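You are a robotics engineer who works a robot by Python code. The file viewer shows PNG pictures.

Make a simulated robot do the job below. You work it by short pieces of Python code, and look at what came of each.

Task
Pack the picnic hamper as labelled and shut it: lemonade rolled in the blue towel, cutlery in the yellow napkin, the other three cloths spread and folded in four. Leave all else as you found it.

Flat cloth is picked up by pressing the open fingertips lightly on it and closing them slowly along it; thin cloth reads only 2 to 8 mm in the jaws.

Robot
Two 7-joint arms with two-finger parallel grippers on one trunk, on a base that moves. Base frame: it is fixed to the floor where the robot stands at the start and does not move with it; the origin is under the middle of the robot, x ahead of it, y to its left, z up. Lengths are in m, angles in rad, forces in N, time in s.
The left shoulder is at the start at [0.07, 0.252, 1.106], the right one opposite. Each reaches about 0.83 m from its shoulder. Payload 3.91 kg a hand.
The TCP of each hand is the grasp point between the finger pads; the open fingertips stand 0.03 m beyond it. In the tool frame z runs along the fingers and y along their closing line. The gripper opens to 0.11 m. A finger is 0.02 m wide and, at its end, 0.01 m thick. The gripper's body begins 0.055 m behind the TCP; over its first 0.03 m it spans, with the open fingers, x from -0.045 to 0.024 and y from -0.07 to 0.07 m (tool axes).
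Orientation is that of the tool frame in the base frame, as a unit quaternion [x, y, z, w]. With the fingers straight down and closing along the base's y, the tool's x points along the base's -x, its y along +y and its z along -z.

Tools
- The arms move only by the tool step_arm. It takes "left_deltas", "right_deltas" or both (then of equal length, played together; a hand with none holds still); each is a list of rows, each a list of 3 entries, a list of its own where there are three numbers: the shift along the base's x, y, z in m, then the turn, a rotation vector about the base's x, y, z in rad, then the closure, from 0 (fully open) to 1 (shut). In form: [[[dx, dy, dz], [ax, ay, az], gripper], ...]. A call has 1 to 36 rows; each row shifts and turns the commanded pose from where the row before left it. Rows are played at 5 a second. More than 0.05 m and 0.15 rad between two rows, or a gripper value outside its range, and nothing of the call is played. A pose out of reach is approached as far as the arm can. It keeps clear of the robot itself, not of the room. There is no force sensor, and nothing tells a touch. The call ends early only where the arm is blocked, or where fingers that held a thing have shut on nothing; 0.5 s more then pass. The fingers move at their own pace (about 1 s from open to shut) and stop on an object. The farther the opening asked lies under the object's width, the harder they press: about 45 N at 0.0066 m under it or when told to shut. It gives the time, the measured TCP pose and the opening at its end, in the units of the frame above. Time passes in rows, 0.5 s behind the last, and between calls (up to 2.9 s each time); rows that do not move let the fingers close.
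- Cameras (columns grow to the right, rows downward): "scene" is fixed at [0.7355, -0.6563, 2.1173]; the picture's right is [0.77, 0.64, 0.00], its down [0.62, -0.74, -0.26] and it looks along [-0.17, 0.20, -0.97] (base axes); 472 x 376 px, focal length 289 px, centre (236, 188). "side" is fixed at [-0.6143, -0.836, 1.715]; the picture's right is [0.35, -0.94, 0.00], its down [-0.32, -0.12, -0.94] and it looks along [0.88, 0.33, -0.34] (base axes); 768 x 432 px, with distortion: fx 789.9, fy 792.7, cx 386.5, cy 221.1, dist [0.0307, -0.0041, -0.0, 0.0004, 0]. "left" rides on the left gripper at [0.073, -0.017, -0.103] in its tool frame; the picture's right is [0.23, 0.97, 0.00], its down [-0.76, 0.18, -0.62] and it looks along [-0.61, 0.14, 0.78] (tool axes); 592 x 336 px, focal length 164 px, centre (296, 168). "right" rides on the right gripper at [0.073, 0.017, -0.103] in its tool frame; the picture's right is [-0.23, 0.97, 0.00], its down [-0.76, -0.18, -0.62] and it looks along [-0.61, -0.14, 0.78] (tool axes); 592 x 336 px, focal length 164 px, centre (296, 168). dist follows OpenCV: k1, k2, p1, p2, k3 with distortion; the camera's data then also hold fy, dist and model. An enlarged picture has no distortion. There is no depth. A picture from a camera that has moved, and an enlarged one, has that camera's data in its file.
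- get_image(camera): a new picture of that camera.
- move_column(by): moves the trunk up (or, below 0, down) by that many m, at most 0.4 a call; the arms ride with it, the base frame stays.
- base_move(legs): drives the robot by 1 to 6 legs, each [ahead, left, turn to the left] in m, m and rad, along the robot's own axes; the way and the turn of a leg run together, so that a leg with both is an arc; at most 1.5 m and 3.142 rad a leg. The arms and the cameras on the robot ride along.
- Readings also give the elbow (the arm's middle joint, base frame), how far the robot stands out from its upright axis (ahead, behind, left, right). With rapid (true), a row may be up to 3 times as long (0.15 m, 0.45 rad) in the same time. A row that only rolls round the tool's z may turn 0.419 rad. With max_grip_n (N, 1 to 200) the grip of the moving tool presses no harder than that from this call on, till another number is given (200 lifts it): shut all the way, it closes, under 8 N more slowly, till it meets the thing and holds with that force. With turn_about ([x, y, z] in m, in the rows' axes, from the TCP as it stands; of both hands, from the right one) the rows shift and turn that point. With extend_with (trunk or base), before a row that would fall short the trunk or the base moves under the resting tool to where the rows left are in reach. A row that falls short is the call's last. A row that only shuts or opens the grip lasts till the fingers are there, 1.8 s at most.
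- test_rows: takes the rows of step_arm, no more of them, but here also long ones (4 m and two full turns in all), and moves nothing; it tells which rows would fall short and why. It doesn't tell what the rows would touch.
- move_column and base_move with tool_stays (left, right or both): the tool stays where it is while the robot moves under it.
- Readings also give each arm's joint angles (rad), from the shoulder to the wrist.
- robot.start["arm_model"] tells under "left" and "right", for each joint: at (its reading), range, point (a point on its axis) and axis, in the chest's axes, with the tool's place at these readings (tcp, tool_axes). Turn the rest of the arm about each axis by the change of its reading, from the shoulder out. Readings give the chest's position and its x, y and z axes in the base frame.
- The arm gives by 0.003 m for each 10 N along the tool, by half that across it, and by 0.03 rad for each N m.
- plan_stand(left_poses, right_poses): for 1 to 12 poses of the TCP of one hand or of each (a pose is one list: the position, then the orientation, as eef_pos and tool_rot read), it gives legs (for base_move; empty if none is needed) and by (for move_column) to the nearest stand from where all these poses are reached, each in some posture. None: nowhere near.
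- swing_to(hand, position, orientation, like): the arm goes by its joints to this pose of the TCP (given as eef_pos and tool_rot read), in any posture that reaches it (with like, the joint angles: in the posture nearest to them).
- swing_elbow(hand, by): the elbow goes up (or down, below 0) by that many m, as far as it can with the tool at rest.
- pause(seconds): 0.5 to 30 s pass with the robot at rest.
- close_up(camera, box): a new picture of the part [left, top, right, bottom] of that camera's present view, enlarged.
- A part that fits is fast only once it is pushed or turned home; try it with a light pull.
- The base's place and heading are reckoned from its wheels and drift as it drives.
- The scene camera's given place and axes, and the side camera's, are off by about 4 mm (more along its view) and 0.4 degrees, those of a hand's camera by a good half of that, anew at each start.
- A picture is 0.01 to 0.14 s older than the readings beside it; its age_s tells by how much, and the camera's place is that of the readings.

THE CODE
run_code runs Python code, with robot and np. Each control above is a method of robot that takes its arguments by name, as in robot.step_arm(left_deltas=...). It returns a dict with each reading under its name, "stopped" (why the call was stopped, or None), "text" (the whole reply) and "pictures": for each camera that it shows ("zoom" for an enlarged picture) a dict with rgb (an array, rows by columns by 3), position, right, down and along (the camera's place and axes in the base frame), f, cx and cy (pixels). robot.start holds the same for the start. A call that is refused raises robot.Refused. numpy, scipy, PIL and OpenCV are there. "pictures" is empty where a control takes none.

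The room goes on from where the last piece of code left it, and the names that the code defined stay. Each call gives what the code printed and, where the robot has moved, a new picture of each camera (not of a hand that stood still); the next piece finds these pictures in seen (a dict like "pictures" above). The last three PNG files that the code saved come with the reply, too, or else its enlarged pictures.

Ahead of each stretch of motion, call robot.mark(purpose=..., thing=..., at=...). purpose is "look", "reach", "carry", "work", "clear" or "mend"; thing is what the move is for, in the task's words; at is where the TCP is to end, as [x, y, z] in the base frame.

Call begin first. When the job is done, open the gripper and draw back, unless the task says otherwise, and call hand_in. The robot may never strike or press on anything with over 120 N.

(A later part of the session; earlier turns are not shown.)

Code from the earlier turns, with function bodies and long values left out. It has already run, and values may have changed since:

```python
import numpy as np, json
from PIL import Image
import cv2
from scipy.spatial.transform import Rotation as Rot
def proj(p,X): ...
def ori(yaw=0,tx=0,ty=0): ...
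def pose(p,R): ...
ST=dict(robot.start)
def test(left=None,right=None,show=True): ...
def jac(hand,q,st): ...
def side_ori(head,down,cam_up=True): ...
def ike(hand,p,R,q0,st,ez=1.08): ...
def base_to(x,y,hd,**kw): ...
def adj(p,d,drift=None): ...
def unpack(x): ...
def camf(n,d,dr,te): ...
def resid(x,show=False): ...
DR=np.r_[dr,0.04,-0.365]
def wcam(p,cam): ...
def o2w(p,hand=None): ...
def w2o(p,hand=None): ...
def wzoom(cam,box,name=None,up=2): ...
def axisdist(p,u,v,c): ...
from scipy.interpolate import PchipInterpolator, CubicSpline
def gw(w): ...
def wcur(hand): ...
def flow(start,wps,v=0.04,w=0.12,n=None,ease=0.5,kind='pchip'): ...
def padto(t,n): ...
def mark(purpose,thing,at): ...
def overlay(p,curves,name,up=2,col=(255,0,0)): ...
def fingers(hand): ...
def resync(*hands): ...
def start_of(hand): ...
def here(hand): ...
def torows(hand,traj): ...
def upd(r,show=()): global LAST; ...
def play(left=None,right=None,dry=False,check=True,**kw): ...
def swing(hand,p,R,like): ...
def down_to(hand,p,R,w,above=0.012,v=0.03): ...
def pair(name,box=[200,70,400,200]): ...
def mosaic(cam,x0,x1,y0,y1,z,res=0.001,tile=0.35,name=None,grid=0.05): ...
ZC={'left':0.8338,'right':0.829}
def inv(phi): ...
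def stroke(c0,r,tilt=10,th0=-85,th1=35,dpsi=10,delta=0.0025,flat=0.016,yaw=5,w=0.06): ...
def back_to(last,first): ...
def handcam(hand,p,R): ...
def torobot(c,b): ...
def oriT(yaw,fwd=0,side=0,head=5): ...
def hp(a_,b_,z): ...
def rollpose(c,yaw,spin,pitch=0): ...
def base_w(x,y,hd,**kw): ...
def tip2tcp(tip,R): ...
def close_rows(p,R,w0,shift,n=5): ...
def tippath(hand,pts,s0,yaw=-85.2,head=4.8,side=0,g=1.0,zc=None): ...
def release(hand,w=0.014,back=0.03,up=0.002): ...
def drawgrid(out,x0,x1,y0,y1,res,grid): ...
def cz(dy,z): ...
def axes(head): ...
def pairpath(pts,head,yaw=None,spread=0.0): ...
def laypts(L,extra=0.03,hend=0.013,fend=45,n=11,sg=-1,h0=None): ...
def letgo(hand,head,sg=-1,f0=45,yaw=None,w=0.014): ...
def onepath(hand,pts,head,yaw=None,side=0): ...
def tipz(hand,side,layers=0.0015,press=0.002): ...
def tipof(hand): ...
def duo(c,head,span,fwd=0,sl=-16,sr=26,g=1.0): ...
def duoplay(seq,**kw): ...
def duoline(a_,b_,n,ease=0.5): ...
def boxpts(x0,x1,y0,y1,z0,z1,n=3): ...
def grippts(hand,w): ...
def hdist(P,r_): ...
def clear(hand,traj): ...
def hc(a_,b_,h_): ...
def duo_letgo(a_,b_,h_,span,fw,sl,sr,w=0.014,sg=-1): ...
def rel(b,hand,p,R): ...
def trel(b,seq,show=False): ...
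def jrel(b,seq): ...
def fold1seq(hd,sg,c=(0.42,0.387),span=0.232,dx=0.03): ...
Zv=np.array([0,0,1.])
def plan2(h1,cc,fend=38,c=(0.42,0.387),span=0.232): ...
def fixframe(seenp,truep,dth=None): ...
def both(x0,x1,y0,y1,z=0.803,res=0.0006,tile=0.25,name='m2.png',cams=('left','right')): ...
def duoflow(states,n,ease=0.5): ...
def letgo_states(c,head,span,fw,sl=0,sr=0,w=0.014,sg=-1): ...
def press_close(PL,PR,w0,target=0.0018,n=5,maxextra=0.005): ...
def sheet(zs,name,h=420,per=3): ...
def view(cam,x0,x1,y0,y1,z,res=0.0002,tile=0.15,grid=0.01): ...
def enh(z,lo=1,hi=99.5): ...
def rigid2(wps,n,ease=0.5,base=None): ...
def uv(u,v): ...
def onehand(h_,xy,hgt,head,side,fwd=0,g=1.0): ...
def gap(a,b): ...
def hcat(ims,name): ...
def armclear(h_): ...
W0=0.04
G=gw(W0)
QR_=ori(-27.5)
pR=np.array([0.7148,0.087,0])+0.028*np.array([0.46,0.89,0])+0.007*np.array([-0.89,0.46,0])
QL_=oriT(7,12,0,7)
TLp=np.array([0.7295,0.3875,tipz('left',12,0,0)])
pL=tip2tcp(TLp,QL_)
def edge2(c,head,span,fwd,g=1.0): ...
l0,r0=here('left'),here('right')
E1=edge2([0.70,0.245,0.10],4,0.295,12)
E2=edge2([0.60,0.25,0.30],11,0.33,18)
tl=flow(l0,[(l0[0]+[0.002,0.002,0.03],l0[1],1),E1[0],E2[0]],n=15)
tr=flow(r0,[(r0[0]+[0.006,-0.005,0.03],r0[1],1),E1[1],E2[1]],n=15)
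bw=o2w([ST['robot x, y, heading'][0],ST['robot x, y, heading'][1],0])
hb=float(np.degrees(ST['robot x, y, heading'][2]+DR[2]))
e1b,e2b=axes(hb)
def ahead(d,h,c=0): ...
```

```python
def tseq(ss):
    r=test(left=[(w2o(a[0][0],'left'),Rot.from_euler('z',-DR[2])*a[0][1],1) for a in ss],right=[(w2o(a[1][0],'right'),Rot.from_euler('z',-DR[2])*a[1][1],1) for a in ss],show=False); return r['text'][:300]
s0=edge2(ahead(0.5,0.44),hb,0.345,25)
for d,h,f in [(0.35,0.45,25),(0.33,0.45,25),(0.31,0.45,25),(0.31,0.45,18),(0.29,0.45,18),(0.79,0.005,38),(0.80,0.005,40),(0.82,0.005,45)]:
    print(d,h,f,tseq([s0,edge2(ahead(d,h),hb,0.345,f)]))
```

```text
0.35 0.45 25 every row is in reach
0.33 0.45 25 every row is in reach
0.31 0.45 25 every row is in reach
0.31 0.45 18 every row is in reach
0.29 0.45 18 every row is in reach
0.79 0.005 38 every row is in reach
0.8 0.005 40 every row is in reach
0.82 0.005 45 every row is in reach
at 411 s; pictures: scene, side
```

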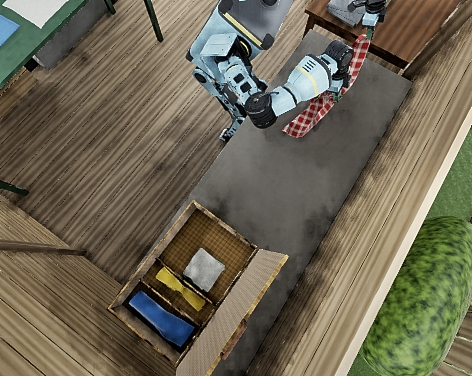

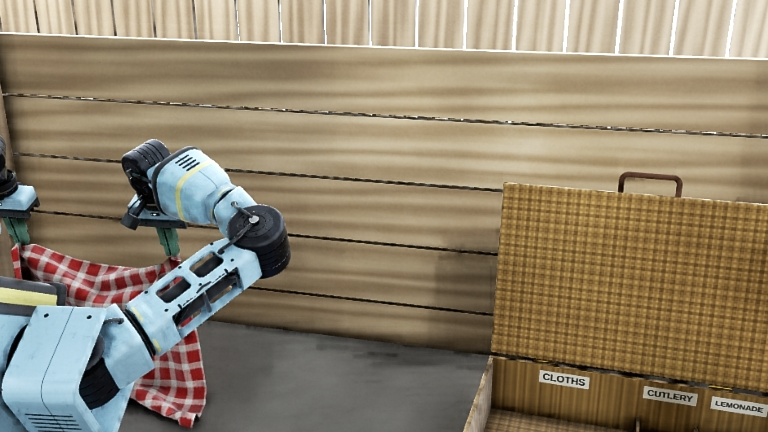

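```python
def edgeflow(states,n,ease=0.5):
    X=np.array([np.r_[s[0],s[1:]] for s in states],float)
    d=np.maximum(np.linalg.norm(np.diff(X[:,:3],axis=0),axis=1)+np.abs(np.diff(X[:,4]))/2,np.radians(np.abs(np.diff(X[:,[3,5]],axis=0))).max(1)*0.3)
    T=np.r_[0,np.cumsum(d+1e-6)]; f=PchipInterpolator(T,X) if len(X)>2 else (lambda t:X[0]+(X[1]-X[0])*t/T[1])
    u=np.arange(1,n+1)/n; u=(1-ease*0.6)*u+ease*0.6*(u*u*(3-2*u))
    return [edge2(x[:3],*x[3:]) for x in [f(t*T[-1]) for t in u]]
F0=([0.60,0.25,0.30],11,0.33,18); F1=(ahead(0.47,0.44,-0.02),hb-1,0.342,22); F2=(ahead(0.33,0.475),hb,0.343,20)
seq=edgeflow([F0,F1,F2],13,0.8)
if duoplay(seq,dry=True):
    duoplay(seq); r=base_w(-0.01,-0.02,0.09)
    z4=wzoom('side',[0,150,330,432]); z5=wzoom('scene',[200,40,330,200])
    sheet([z4,z5],'sh2.png',h=600,per=2)
```

```text
13 rows: every row is in reach
t=414.5 left W [0.3239 0.4164 1.3069] err mm [-0.7 -0.2 -0. ] 0.002 w 0.002 q [2.96, 0.66, -1.27, 1.87, 2.21, -2.0, 1.41] el [0.21, 0.65, 1.33] cz 1.1175
t=414.5 right W [0.4125 0.0853 1.3047] err mm [-0.7  0.  -0.4] 0.007 w 0.0016 q [2.96, 0.68, -1.27, 1.91, -0.92, 1.98, -1.72] el [0.4, -0.2, 1.33] cz 1.1175
base [-0.0035, -0.0105, 0.06] out [0.34, 0.3, 0.5, 0.51] chest [0.0476, -0.0098, 1.1174] t 416.8
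at 418 s; pictures: scene, right, left, side, sh2.png
```

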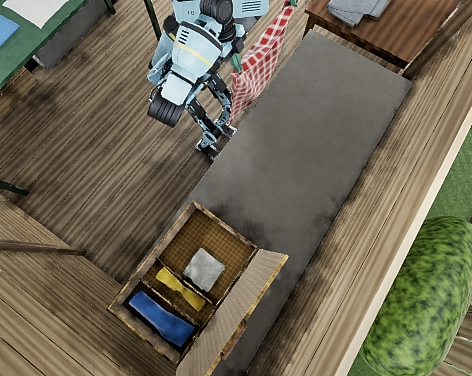

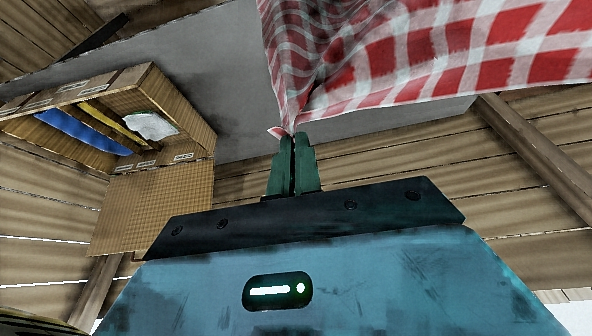

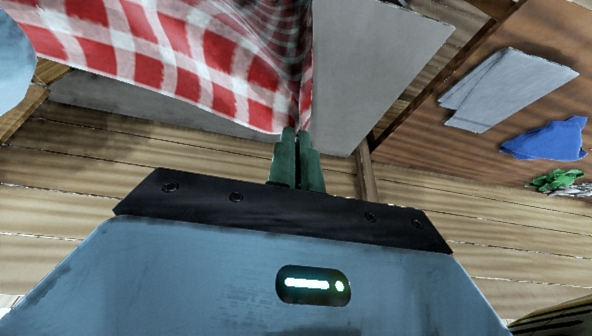

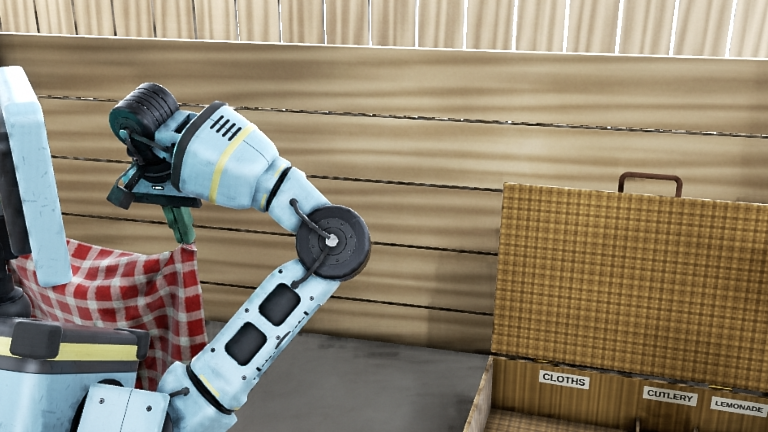

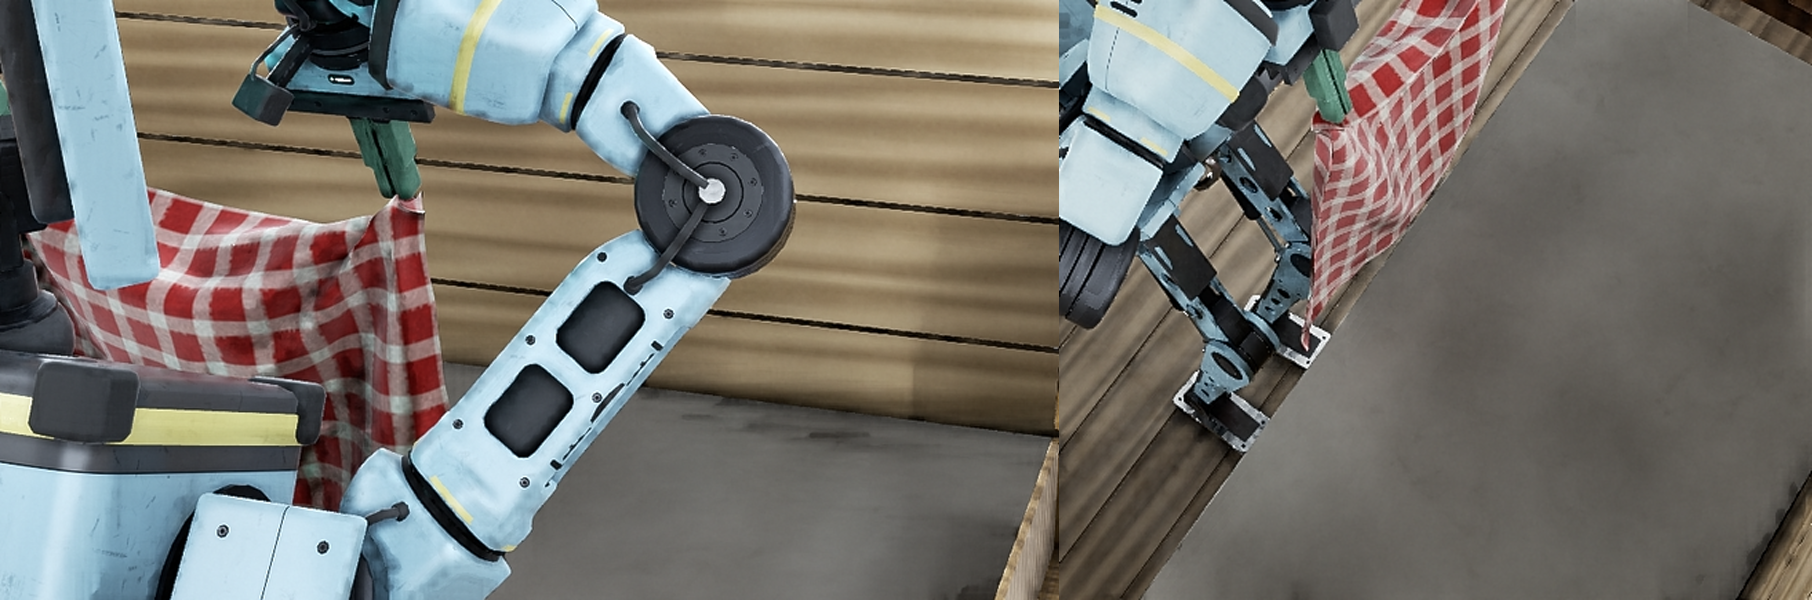

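```python
def planeview(cam,o,eu,ev,u0,u1,v0,v1,res=0.001,grid=0.05):
    us=np.arange(u0,u1,res); vs=np.arange(v1,v0,-res); U,V=np.meshgrid(us,vs); P=np.array(o)+U.reshape(-1,1)*eu+V.reshape(-1,1)*ev
    base=wcam(robot.get_image(camera=cam)['pictures'][cam],cam); H,W=base['rgb'].shape[:2]; q=proj(base,P[::53])
    b=[max(0,int(q[:,0].min()-3)),max(0,int(q[:,1].min()-3)),min(W,int(q[:,0].max()+4)),min(H,int(q[:,1].max()+4))]
    p=wzoom(cam,b); q=(proj(p,P)-0.5).astype(np.float32); im=cv2.remap(p['rgb'],q[:,0].reshape(U.shape),q[:,1].reshape(U.shape),cv2.INTER_CUBIC).copy()
    for v in np.arange(np.ceil(v0/grid)*grid,v1,grid):
        r=min(int(round((v1-v)/res)),im.shape[0]-1); im[r]=(im[r]*0.7+[76,76,0]).astype(np.uint8); cv2.putText(im,'%.2f'%v,(2,r-2),cv2.FONT_HERSHEY_SIMPLEX,0.4,(255,0,255),1)
    for u in np.arange(np.ceil(u0/grid)*grid,u1,grid):
        c=min(int(round((u-u0)/res)),im.shape[1]-1); im[:,c]=(im[:,c]*0.7+[76,76,0]).astype(np.uint8); cv2.putText(im,'%.2f'%u,(c+2,12),cv2.FONT_HERSHEY_SIMPLEX,0.4,(255,0,255),1)
    return im
bw=o2w([ST['robot x, y, heading'][0],ST['robot x, y, heading'][1],0]); hb=float(np.degrees(ST['robot x, y, heading'][2]+DR[2])); e1b,e2b=axes(hb); print(bw,hb)
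c=(tipof('left')+tipof('right'))/2; c[2]=0.802
Image.fromarray(planeview('scene',c-e1b*0.015,e2b,Zv,-0.35,0.35,-0.1,0.55)).save('v1.png')
a_=view('left',0.2,0.95,0.3,0.7,0.802,res=0.001,tile=0.4,grid=0.05); b_=view('right',0.2,0.95,-0.7,-0.3,0.928,res=0.001,tile=0.4,grid=0.05); hcat([a_,b_],'v2.png')
```

```text
[-0.00918964 -0.01380976  0.        ] 5.2294923738902614
at 421 s; pictures: v1.png, v2.png
```

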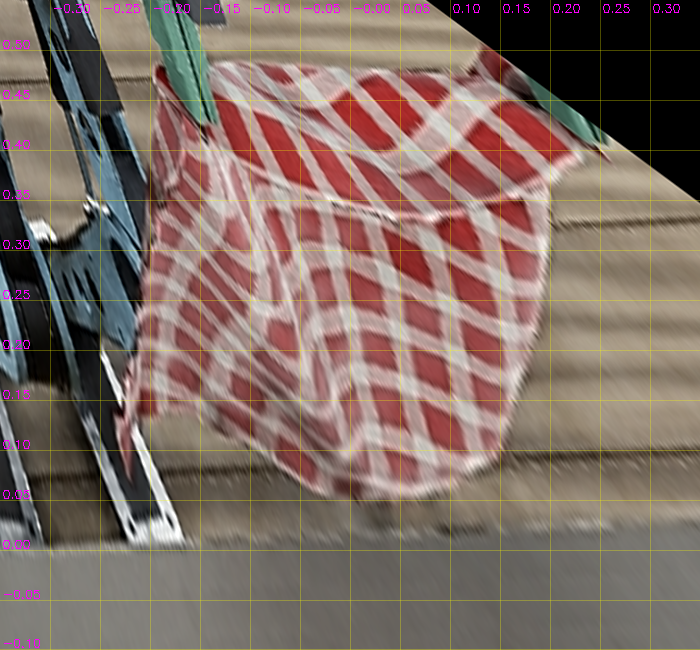

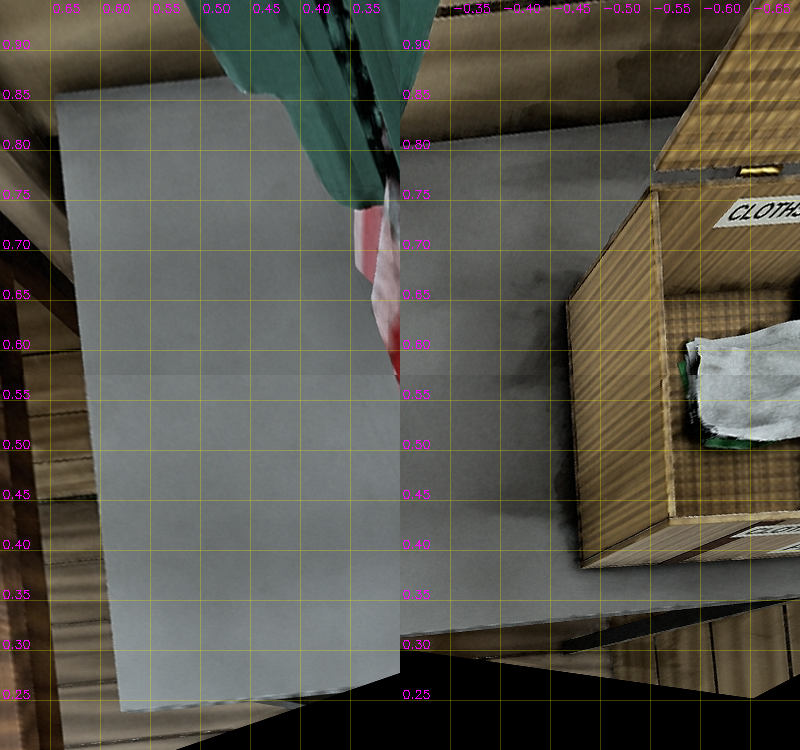

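```python
fixframe([(0.239,0.58),(0.427,-0.567),(0.762,-0.55)],[(0.243,0.576),(0.420,-0.568),(0.753,-0.548)],-0.01)
bw=o2w([ST['robot x, y, heading'][0],ST['robot x, y, heading'][1],0]); hb=float(np.degrees(ST['robot x, y, heading'][2]+DR[2])); e1b,e2b=axes(hb)
c=(tipof('left')+tipof('right'))/2; print(bw,hb,(c-bw)@e1b,(c-bw)@e2b)
S_=0.346
G0=(ahead(0.33,0.475),hb,0.343,20); G1=(ahead(0.335,0.445),hb,S_,20); G2=(ahead(0.385,0.405),hb,S_,20); G3=(ahead(0.765,0.022),hb,S_,32); G4=(ahead(0.785,0.006),hb,S_,35)
seq=edgeflow([G0,G1,G2,G3,G4],28,0.3)
if duoplay(seq,dry=True):
    mark('work','red checked cloth',seq[-1][0][0]); duoplay(seq[:18])
    z4=wzoom('side',[100,230,430,432]); z5=wzoom('scene',[210,50,350,200])
    sheet([z4,z5],'sh2.png',h=600,per=2)
```

```text
dth -0.01 DR [-0.008   0.0005  0.0213 -0.0035 -0.0105]
[-0.01151351 -0.00996621  0.        ] 4.656534578759438 0.3293458771182818 -0.004555214349711623
28 rows: every row is in reach
t=425.4 left W [0.5817 0.2134 0.994 ] err mm [ 1.   1.6 -1. ] 0.003 w 0.002 q [2.28, 0.64, -1.67, 1.69, 1.36, -1.36, 1.08] el [0.32, 0.44, 1.16] cz 1.1168
t=425.4 right W [ 0.6102 -0.1313  0.9923] err mm [ 1.4  1.7 -0.9] 0.002 w 0.0016 q [2.27, 0.63, -1.67, 1.71, -1.8, 1.36, -2.04] el [0.37, -0.41, 1.16] cz 1.1168
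at 426 s; pictures: scene, right, left, side, sh2.png
```

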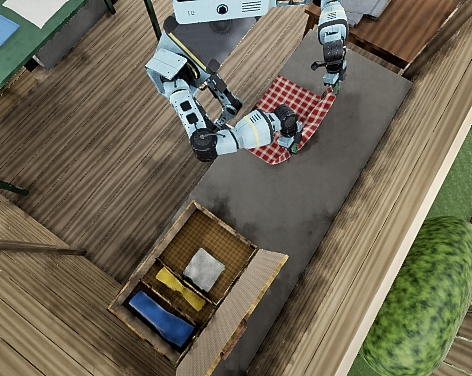

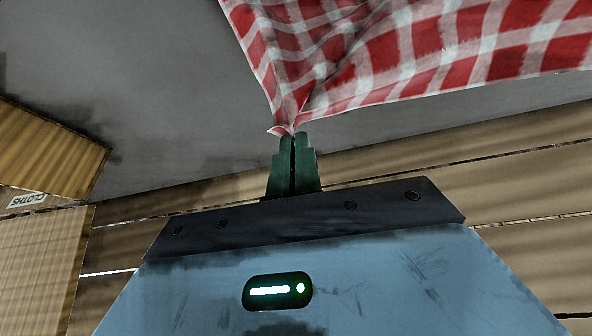

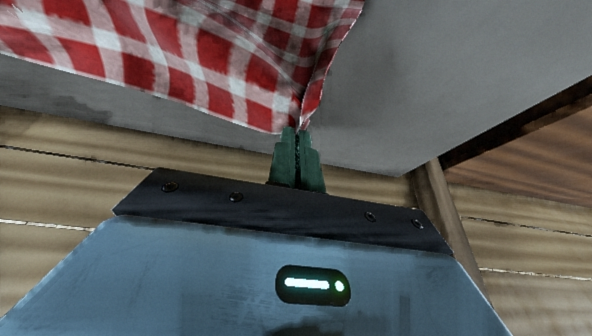

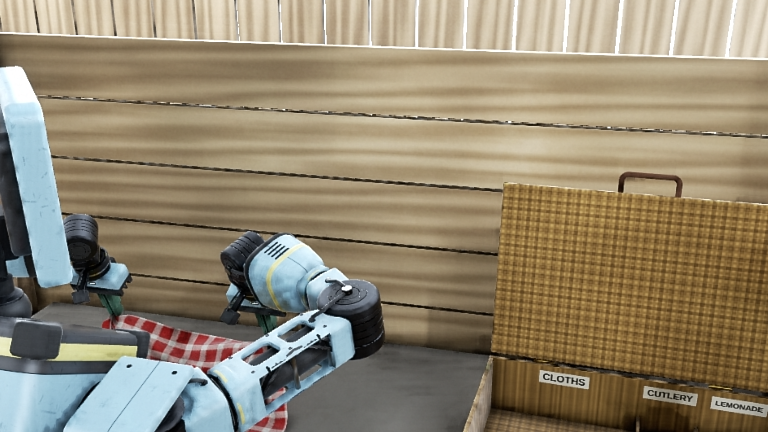

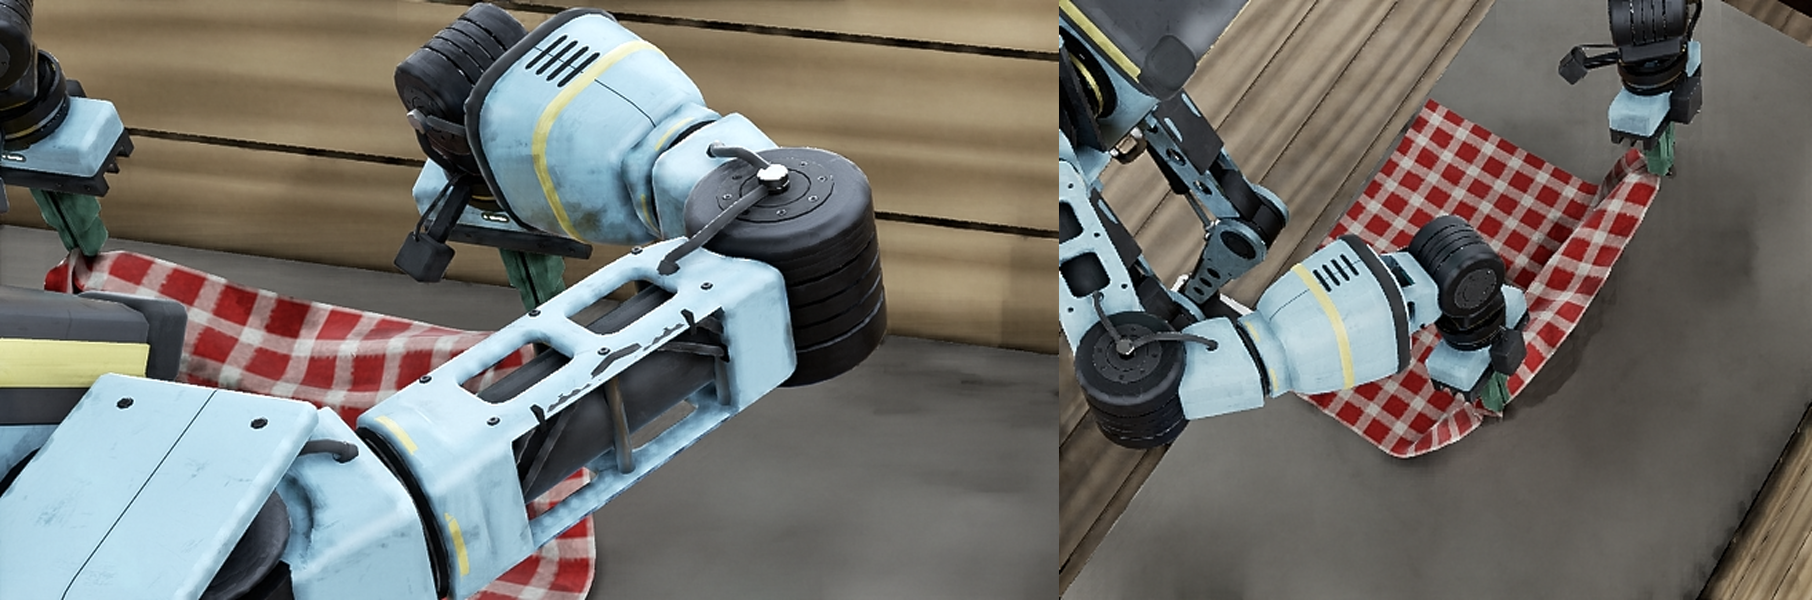

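```python
duoplay(seq[18:])
z4=wzoom('side',[100,280,430,432]); z5=wzoom('scene',[220,60,370,210])
sheet([z4,z5],'sh2.png',h=500,per=2); _=pair('p.png',[130,0,460,190])
```

```text
t=428.3 left W [0.7404 0.2266 0.835 ] err mm [0.7 1.8 0.7] 0.005 w 0.002 q [1.94, 0.29, -1.71, 0.87, 1.15, -0.87, 0.79] el [0.37, 0.33, 1.06] cz 1.1173
t=428.3 right W [ 0.7684 -0.118   0.8344] err mm [0.6 2.1 1.9] 0.002 w 0.0018 q [1.95, 0.28, -1.75, 0.89, -1.99, 0.86, -2.31] el [0.41, -0.3, 1.06] cz 1.1173
at 429 s; pictures: scene, right, left, side, sh2.png, p.png
```

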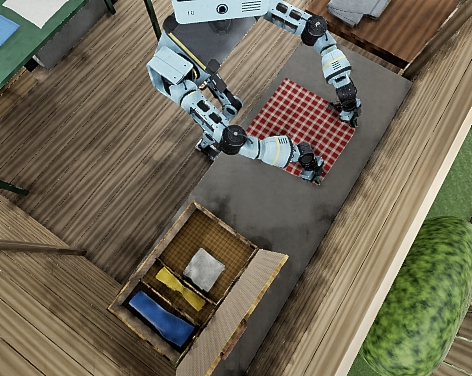

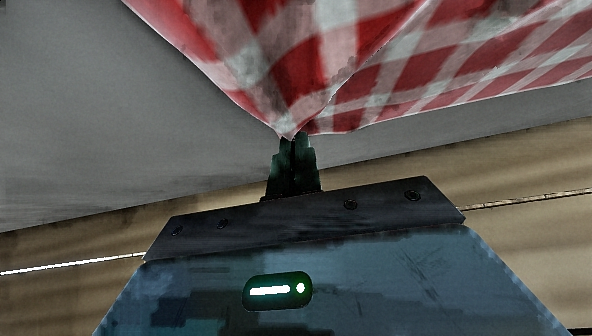

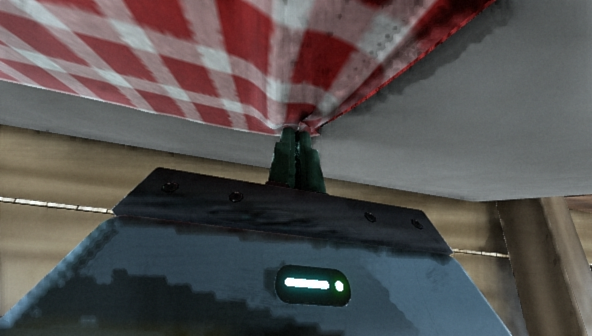

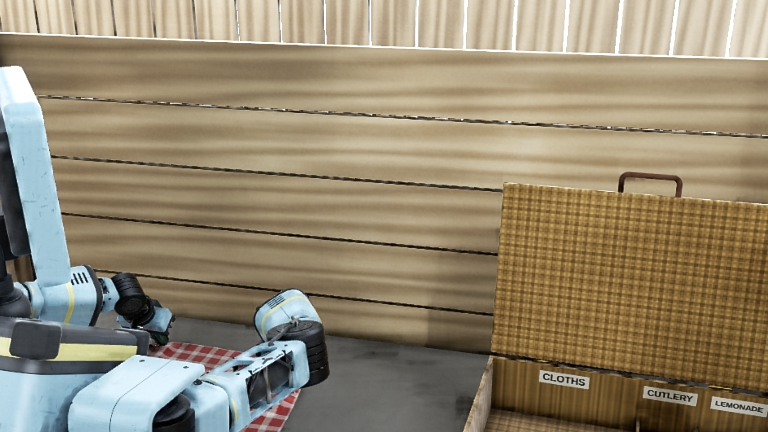

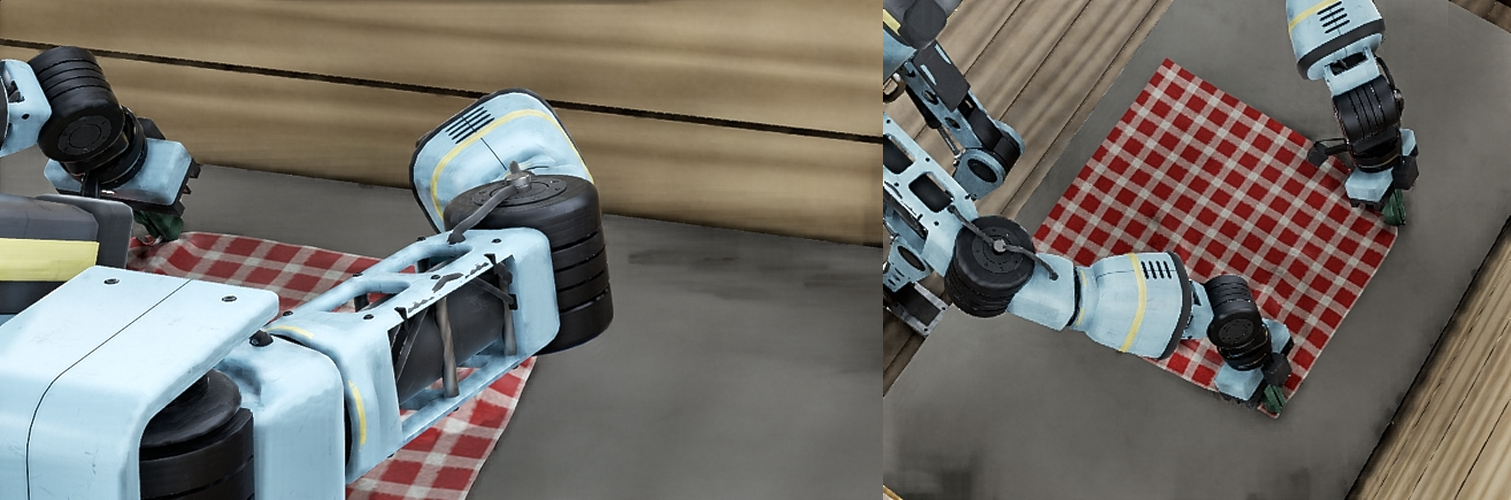

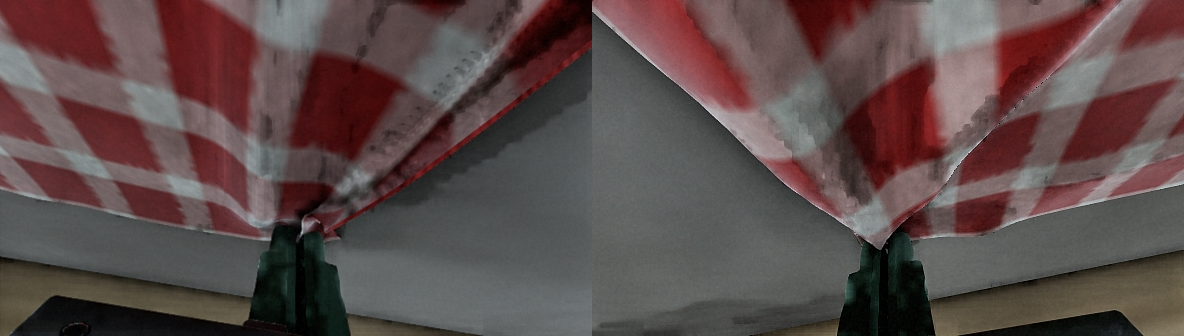

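```python
l0,r0=here('left'),here('right'); L_=[];R_=[]
for w_,dz in ((0.014,0),(0.024,0),(0.034,0),(0.040,0.0),(0.040,0.006),(0.040,0.025)):
    s_=(w_-0.002)/2
    L_.append((l0[0]+e2b*s_+[0,0,dz-0.0008],l0[1],gw(w_))); R_.append((r0[0]-e2b*s_+[0,0,dz+0.0003],r0[1],gw(w_)))
W0=0.04; Q=oriT(hb-90,0,0,hb)
hL=ahead(0.575,0.834+0.11,0.195); hR=ahead(0.575,0.832+0.11,-0.195)
tl=flow(L_[-1],[(ahead(0.69,0.905,0.195),oriT(hb-30,22,0,hb),gw(W0)),(hL,Q,gw(W0))],w=0.135); tr=flow(R_[-1],[(ahead(0.69,0.905,-0.195),oriT(hb-30,22,0,hb),gw(W0)),(hR,Q,gw(W0))],w=0.135,n=len(tl))
if play(left=L_+tl,right=R_+tr,dry=True):
    mark('clear','red checked cloth',L_[-1][0]); play(left=L_,right=R_); mark('reach','red checked cloth',hL-[0,0,0.11]); play(left=tl,right=tr)
    _=both(0.29,0.84,-0.26,0.32,z=0.803,cams=('left','right'),res=0.0008,tile=0.3)
    m=view('scene',0.29,0.84,-0.26,0.32,0.803,res=0.0006,tile=0.2,grid=0.05); Image.fromarray(m).save('v1.png')
```

```text
20 rows: every row is in reach
t=430.2 left W [0.7392 0.2461 0.8573] err mm [ 1.   2.4 -1.2] 0.003 w 0.0398 q [1.99, 0.34, -1.72, 0.93, 1.19, -0.89, 0.77] el [0.37, 0.35, 1.07] cz 1.1167
t=430.2 right W [ 0.77   -0.1372  0.8571] err mm [ 0.7  1.8 -0.7] 0.003 w 0.0396 q [1.99, 0.35, -1.74, 0.96, -1.97, 0.88, -2.33] el [0.41, -0.32, 1.07] cz 1.1167
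t=433.4 left W [0.5473 0.2336 0.9435] err mm [ 1.6  2.5 -0.5] 0.004 w 0.0398 q [2.22, 0.6, -1.71, 1.49, 1.7, -1.52, -0.69] el [0.33, 0.43, 1.15] cz 1.1183
t=433.4 right W [ 0.5783 -0.1557  0.9411] err mm [ 0.9  1.9 -0.9] 0.004 w 0.0396 q [2.12, 0.61, -1.58, 1.52, -1.54, 1.59, -0.65] el [0.38, -0.41, 1.12] cz 1.1183
at 433 s; pictures: scene, right, left, side, m2.png, v1.png
```

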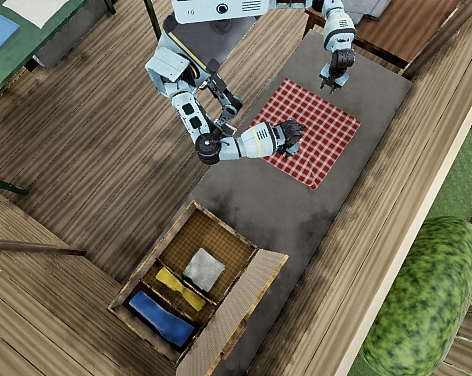

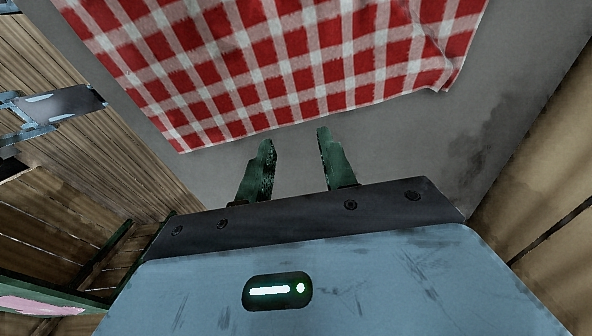

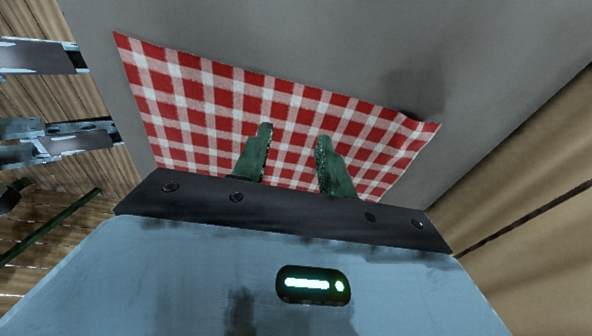

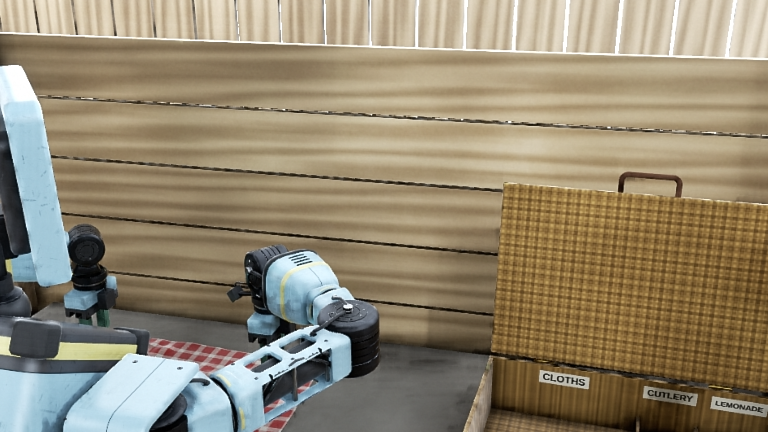

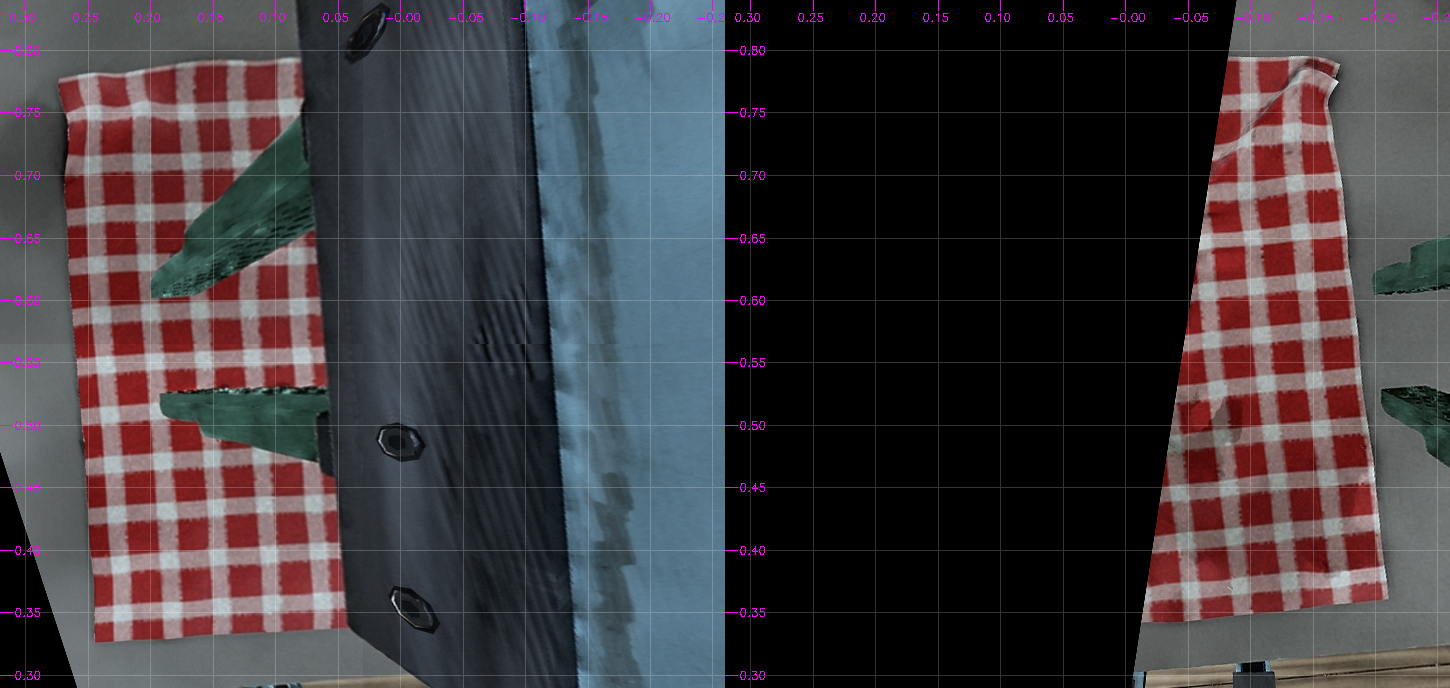

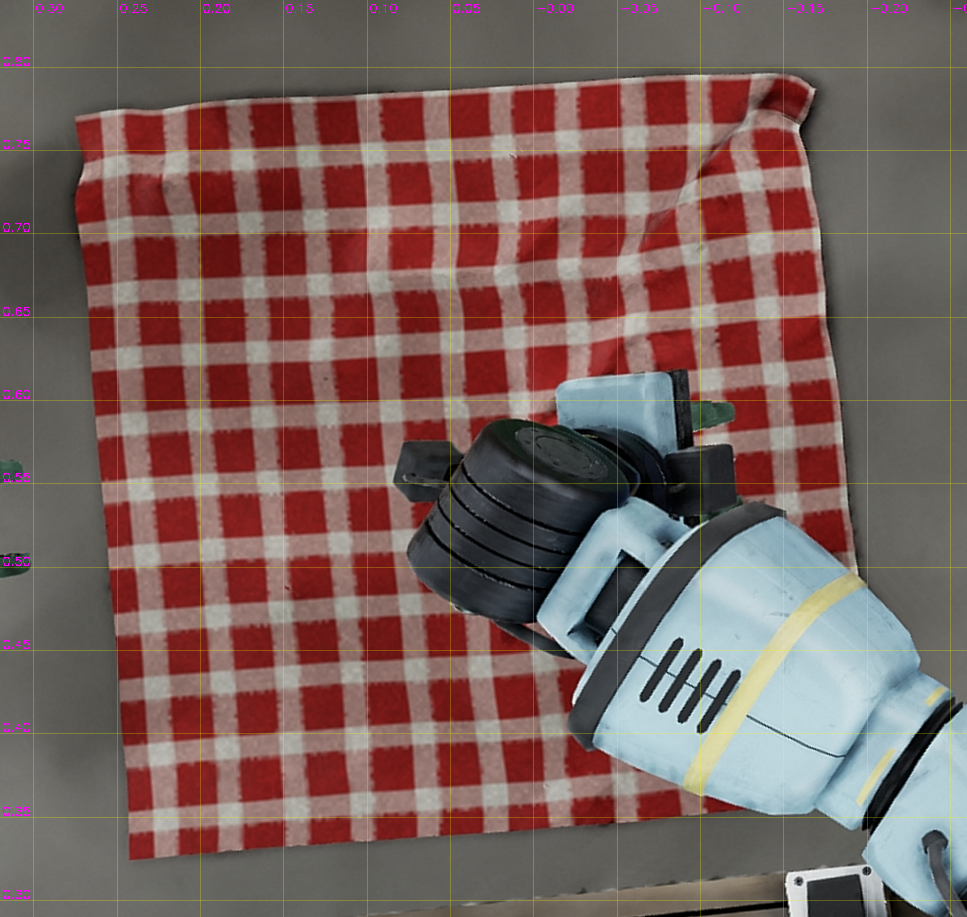

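```python
SPr=0.404
def planR(h1,d,cl,fend,sg=-1,sl=-2,sr=8):
    e1,e2=axes(hb+h1); cc=ahead(d,0,cl); h2=hb+h1-90*(1 if h1>=0 else -1); c=np.array([0.57,0.036,0])
    return [duo(c,3.4,SPr,0,0,0),duo(c+Zv*0.24,3.4,SPr,0,0,0),duo(cc-sg*e1*0.135+Zv*0.225,hb+h1,SPr,0,0,0),duo(cc+sg*e1*0.10+Zv*0.013,hb+h1,SPr,-sg*fend,0,0),duo(cc+sg*e1*0.12+Zv*0.06,hb+h1,SPr,-sg*(fend-20),0,0),
            duo(cc+Zv*0.11,(hb+h1+h2)/2,0.27,0,0,4),duo(cc+Zv*0.06,h2,0.186,0,sl,sr),duo(cc,h2,0.186,0,sl,sr),duo(cc+Zv*0.24,h2,0.186,0,sl,sr),duo(ahead(0.49,0.38,-0.05),hb,0.186,10,sl,sr)]
for a in [(0,0.52,0,35),(-0.01,0.52,0,35),(15,0.53,0,35),(-15,0.53,0,35),(25,0.53,0,30),(-25,0.53,0,30),(15,0.54,0.03,35),(0,0.54,0.03,35),(-0.01,0.54,-0.03,35)]:
    print(a,tseq(planR(*a))[:230])
print(gap(*duo(ahead(0.5,0),0,0.186,0,-2,8,gw(0.04))))
```

```text
(0, 0.52, 0, 35) left hand would fall short: row 4 (row 4: joint 4 at its end (1 is at the shoulder); short by 0.004 m and 0.0 rad; another posture of the arm reaches the last pose; with extend_with the robot looks for a place from which the rows 
(-0.01, 0.52, 0, 35) left hand would fall short: row 4 (row 4: joint 4 at its end (1 is at the shoulder); short by 0.004 m and 0.0 rad; another posture of the arm reaches the last pose; with extend_with the robot looks for a place from which the rows 
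(15, 0.53, 0, 35) left hand would fall short: row 4, 5 (row 4: joint 4 at its end (1 is at the shoulder); short by 0.023 m and 0.035 rad; another posture of the arm reaches the last pose; with extend_with the robot looks for a place from which the 
(-15, 0.53, 0, 35) left hand would fall short: row 3 (row 3: the arm is stretched; short by 0.022 m and 0.035 rad; another posture of the arm reaches the last pose; with extend_with the robot looks for a place from which the rows are in reach)
right
(25, 0.53, 0, 30) right hand would fall short: row 3 (row 3: the arm is stretched; short by 0.05 m and 0.14 rad; another posture of the arm reaches the last pose; with extend_with the robot looks for a place from which the rows are in reach)
(-25, 0.53, 0, 30) left hand would fall short: row 3 (row 3: the arm is stretched; short by 0.055 m and 0.122 rad; another posture of the arm reaches the last pose; with extend_with the robot looks for a place from which the rows are in reach)
(15, 0.54, 0.03, 35) left hand would fall short: row 4, 5 (row 4: joint 4 at its end (1 is at the shoulder); short by 0.029 m and 0.052 rad; another posture of the arm reaches the last pose; with extend_with the robot looks for a place from which the 
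(0, 0.54, 0.03, 35) every row is in reach
(-0.01, 0.54, -0.03, 35) right hand would fall short: row 9 (row 9: the arm would meet the robot's body; short by 0.021 m and 0.0 rad; another posture of the arm reaches the last pose; with extend_with the robot looks for a place from which the rows are i
(np.float64(0.041), array([-0.07 ,  0.02 , -0.103]), array([ 0.098,  0.017, -0.088]))
at 433 s; pictures: scene, side
```

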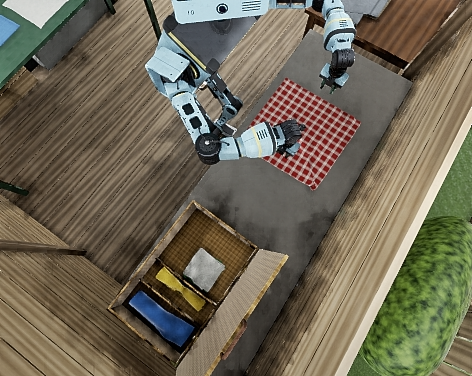

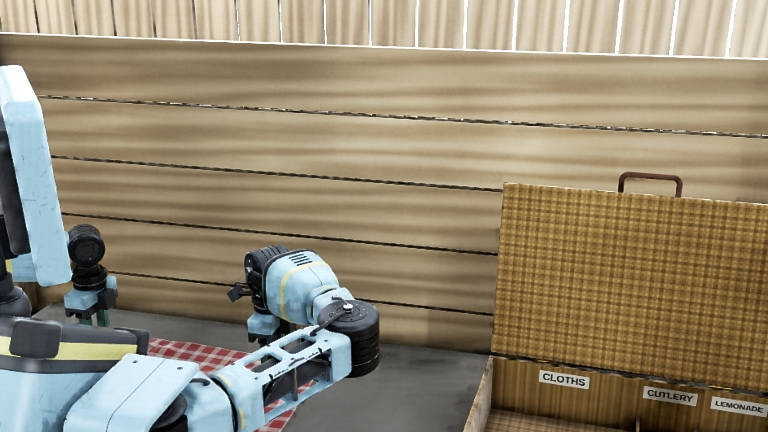

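```python
W0=0.042; G=gw(W0); hR_=3.4; Q=oriT(hR_-90,0,0,hR_)
pL=np.array([0.5590,0.238,0.8338]); pR=np.array([0.5835,-0.165,0.832])
tl=flow(here('left'),[(pL+[0,0,0.013],Q,G)],v=0.03)+[(pL+[0,0,0.005],Q,G)]
tr=flow(here('right'),[(pR+[0,0,0.013],Q,G)],n=len(tl)-1)+[(pR+[0,0,0.005],Q,G)]
play(left=tl,right=tr)
press_close((pL-[0,0,0.003],Q),(pR-[0,0,0.003],Q),W0,target=0.0032,n=7)
_=pair('p.png',[230,80,370,170])
m=view('scene',0.29,0.84,-0.26,0.32,0.803,res=0.0006,tile=0.2,grid=0.05); Image.fromarray(m).save('v1.png')
```

```text
t=434.9 left W [0.5601 0.24   0.838 ] err mm [ 1.1  2.  -0.8] 0.003 w 0.0398 q [2.06, 0.56, -1.78, 1.4, 1.58, -1.36, -0.75] el [0.34, 0.42, 1.09] cz 1.1171
t=434.9 right W [ 0.5847 -0.1636  0.8364] err mm [ 1.2  1.4 -0.6] 0.005 w 0.0427 q [1.96, 0.6, -1.64, 1.46, -1.66, 1.43, -0.68] el [0.38, -0.4, 1.07] cz 1.1171
t=435.8 left W [0.561  0.2399 0.8344] err mm [2.  1.9 3.6] 0.009 w 0.0392 q [2.05, 0.56, -1.77, 1.4, 1.57, -1.35, -0.75] el [0.34, 0.42, 1.09] cz 1.1173
t=435.8 right W [ 0.5844 -0.1636  0.8314] err mm [0.9 1.4 2.4] 0.005 w 0.0398 q [1.94, 0.6, -1.64, 1.46, -1.67, 1.42, -0.68] el [0.38, -0.4, 1.07] cz 1.1173
t=439.9 left W [0.5604 0.2399 0.8344] err mm [1.4 1.9 3.6] 0.006 w 0.002 q [2.04, 0.56, -1.77, 1.39, 1.58, -1.36, -0.76] el [0.34, 0.42, 1.09] cz 1.1172
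t=439.9 right W [ 0.5848 -0.1637  0.8313] err mm [1.3 1.3 3.1] 0.003 w 0.0023 q [1.94, 0.59, -1.64, 1.45, -1.66, 1.42, -0.68] el [0.38, -0.4, 1.06] cz 1.1172
at 440 s; pictures: scene, right, left, side, p.png, v1.png
```

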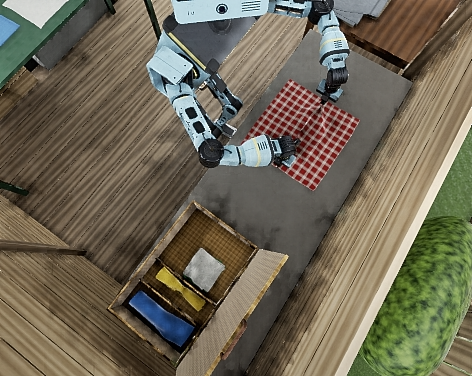

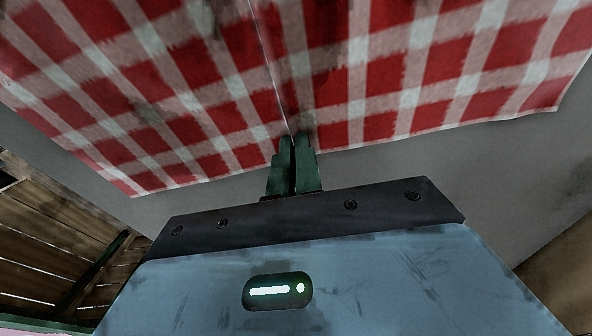

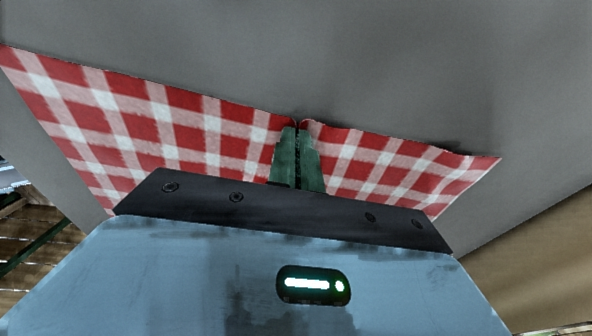

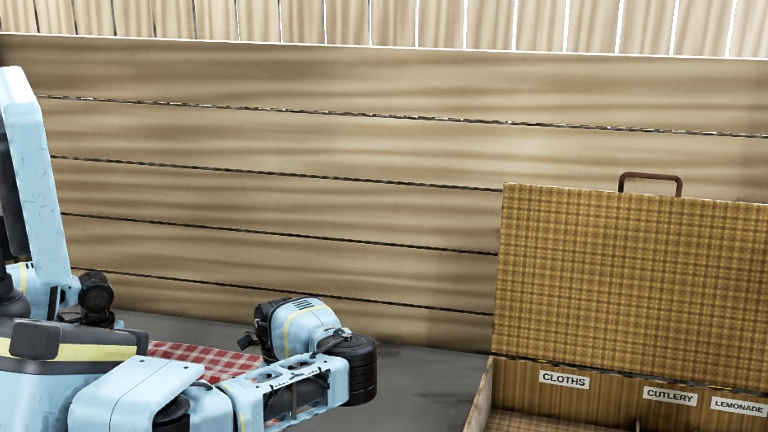

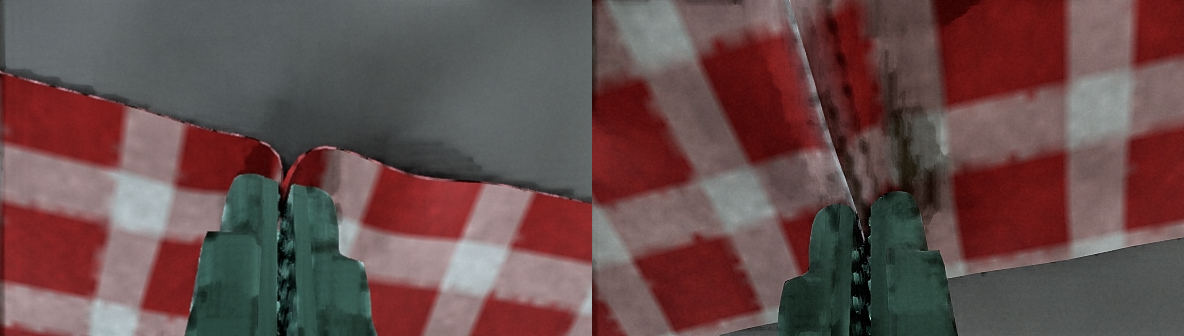

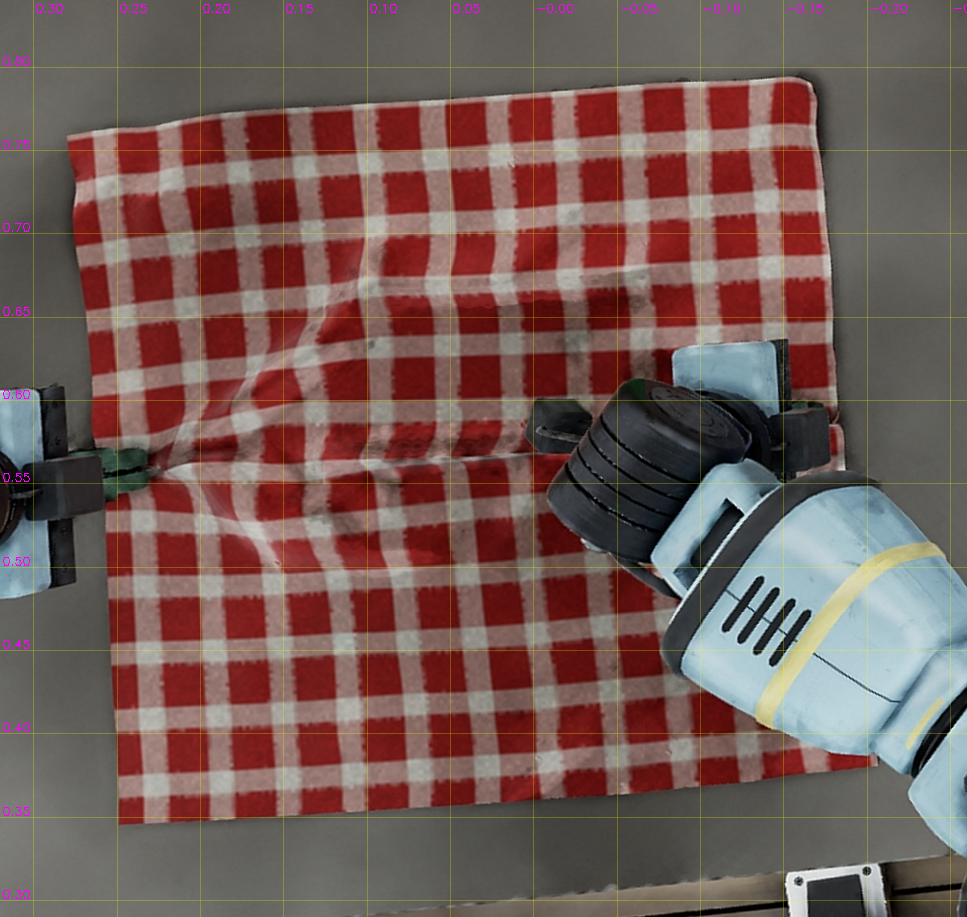

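```python
tl_,tr_=tipof('left'),tipof('right'); c=(tl_+tr_)/2; SP=float(np.linalg.norm((tl_-tr_)[:2])); print(c,SP)
cl=0.04; S_=SP+0.004
A0=([c[0],c[1],0],hR_,SP,0,0,0); A1=([c[0]+0.005,c[1]+0.005,0.16],hR_,SP+0.003,2,0,0); A2=(ahead(0.62,0.245,cl),hb,S_,10,0,0); A3=(ahead(0.685,0.232,cl),hb,S_,16,0,0)
seq=duoflow([A0,A1,A2,A3],17,0.8)
A3b=(ahead(0.68,0.218,cl),hb,S_,16,0,0); A3c=(ahead(0.645,0.195,cl),hb,S_,18,0,0); A4=(ahead(0.452,0.018,cl),hb,S_,32,0,0); A5=(ahead(0.437,0.013,cl),hb,S_,33,0,0)
seq2=duoline(A3,A3b,1)+duoline(A3b,A3c,2,0)+duoline(A3c,A4,13,0)+duoline(A4,A5,1)
if duoplay(seq+seq2,dry=True):
    mark('work','red checked cloth',seq2[-1][0][0]); duoplay(seq)
    z4=wzoom('side',[60,250,400,432]); z1=wzoom('left',[220,20,380,190]); z2=wzoom('right',[200,0,380,190]); z5=wzoom('scene',[280,70,390,200])
    sheet([z1,z2,z4,z5],'sh2.png',h=440,per=2)
```

```text
[0.57125    0.0365     0.79952191] 0.40374404020369137
34 rows: every row is in reach
t=443.8 left W [0.6445 0.29   1.063 ] err mm [ 1.4  1.9 -1.6] 0.006 w 0.002 q [2.37, 0.53, -1.66, 1.13, 1.61, -1.51, -0.97] el [0.33, 0.4, 1.19] cz 1.1174
t=443.8 right W [ 0.6774 -0.1167  1.0621] err mm [ 1.1  1.7 -0.7] 0.003 w 0.0023 q [2.29, 0.38, -1.51, 1.13, -1.65, 1.57, -0.82] el [0.4, -0.34, 1.17] cz 1.1174
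at 446 s; pictures: scene, right, left, side, sh2.png
```

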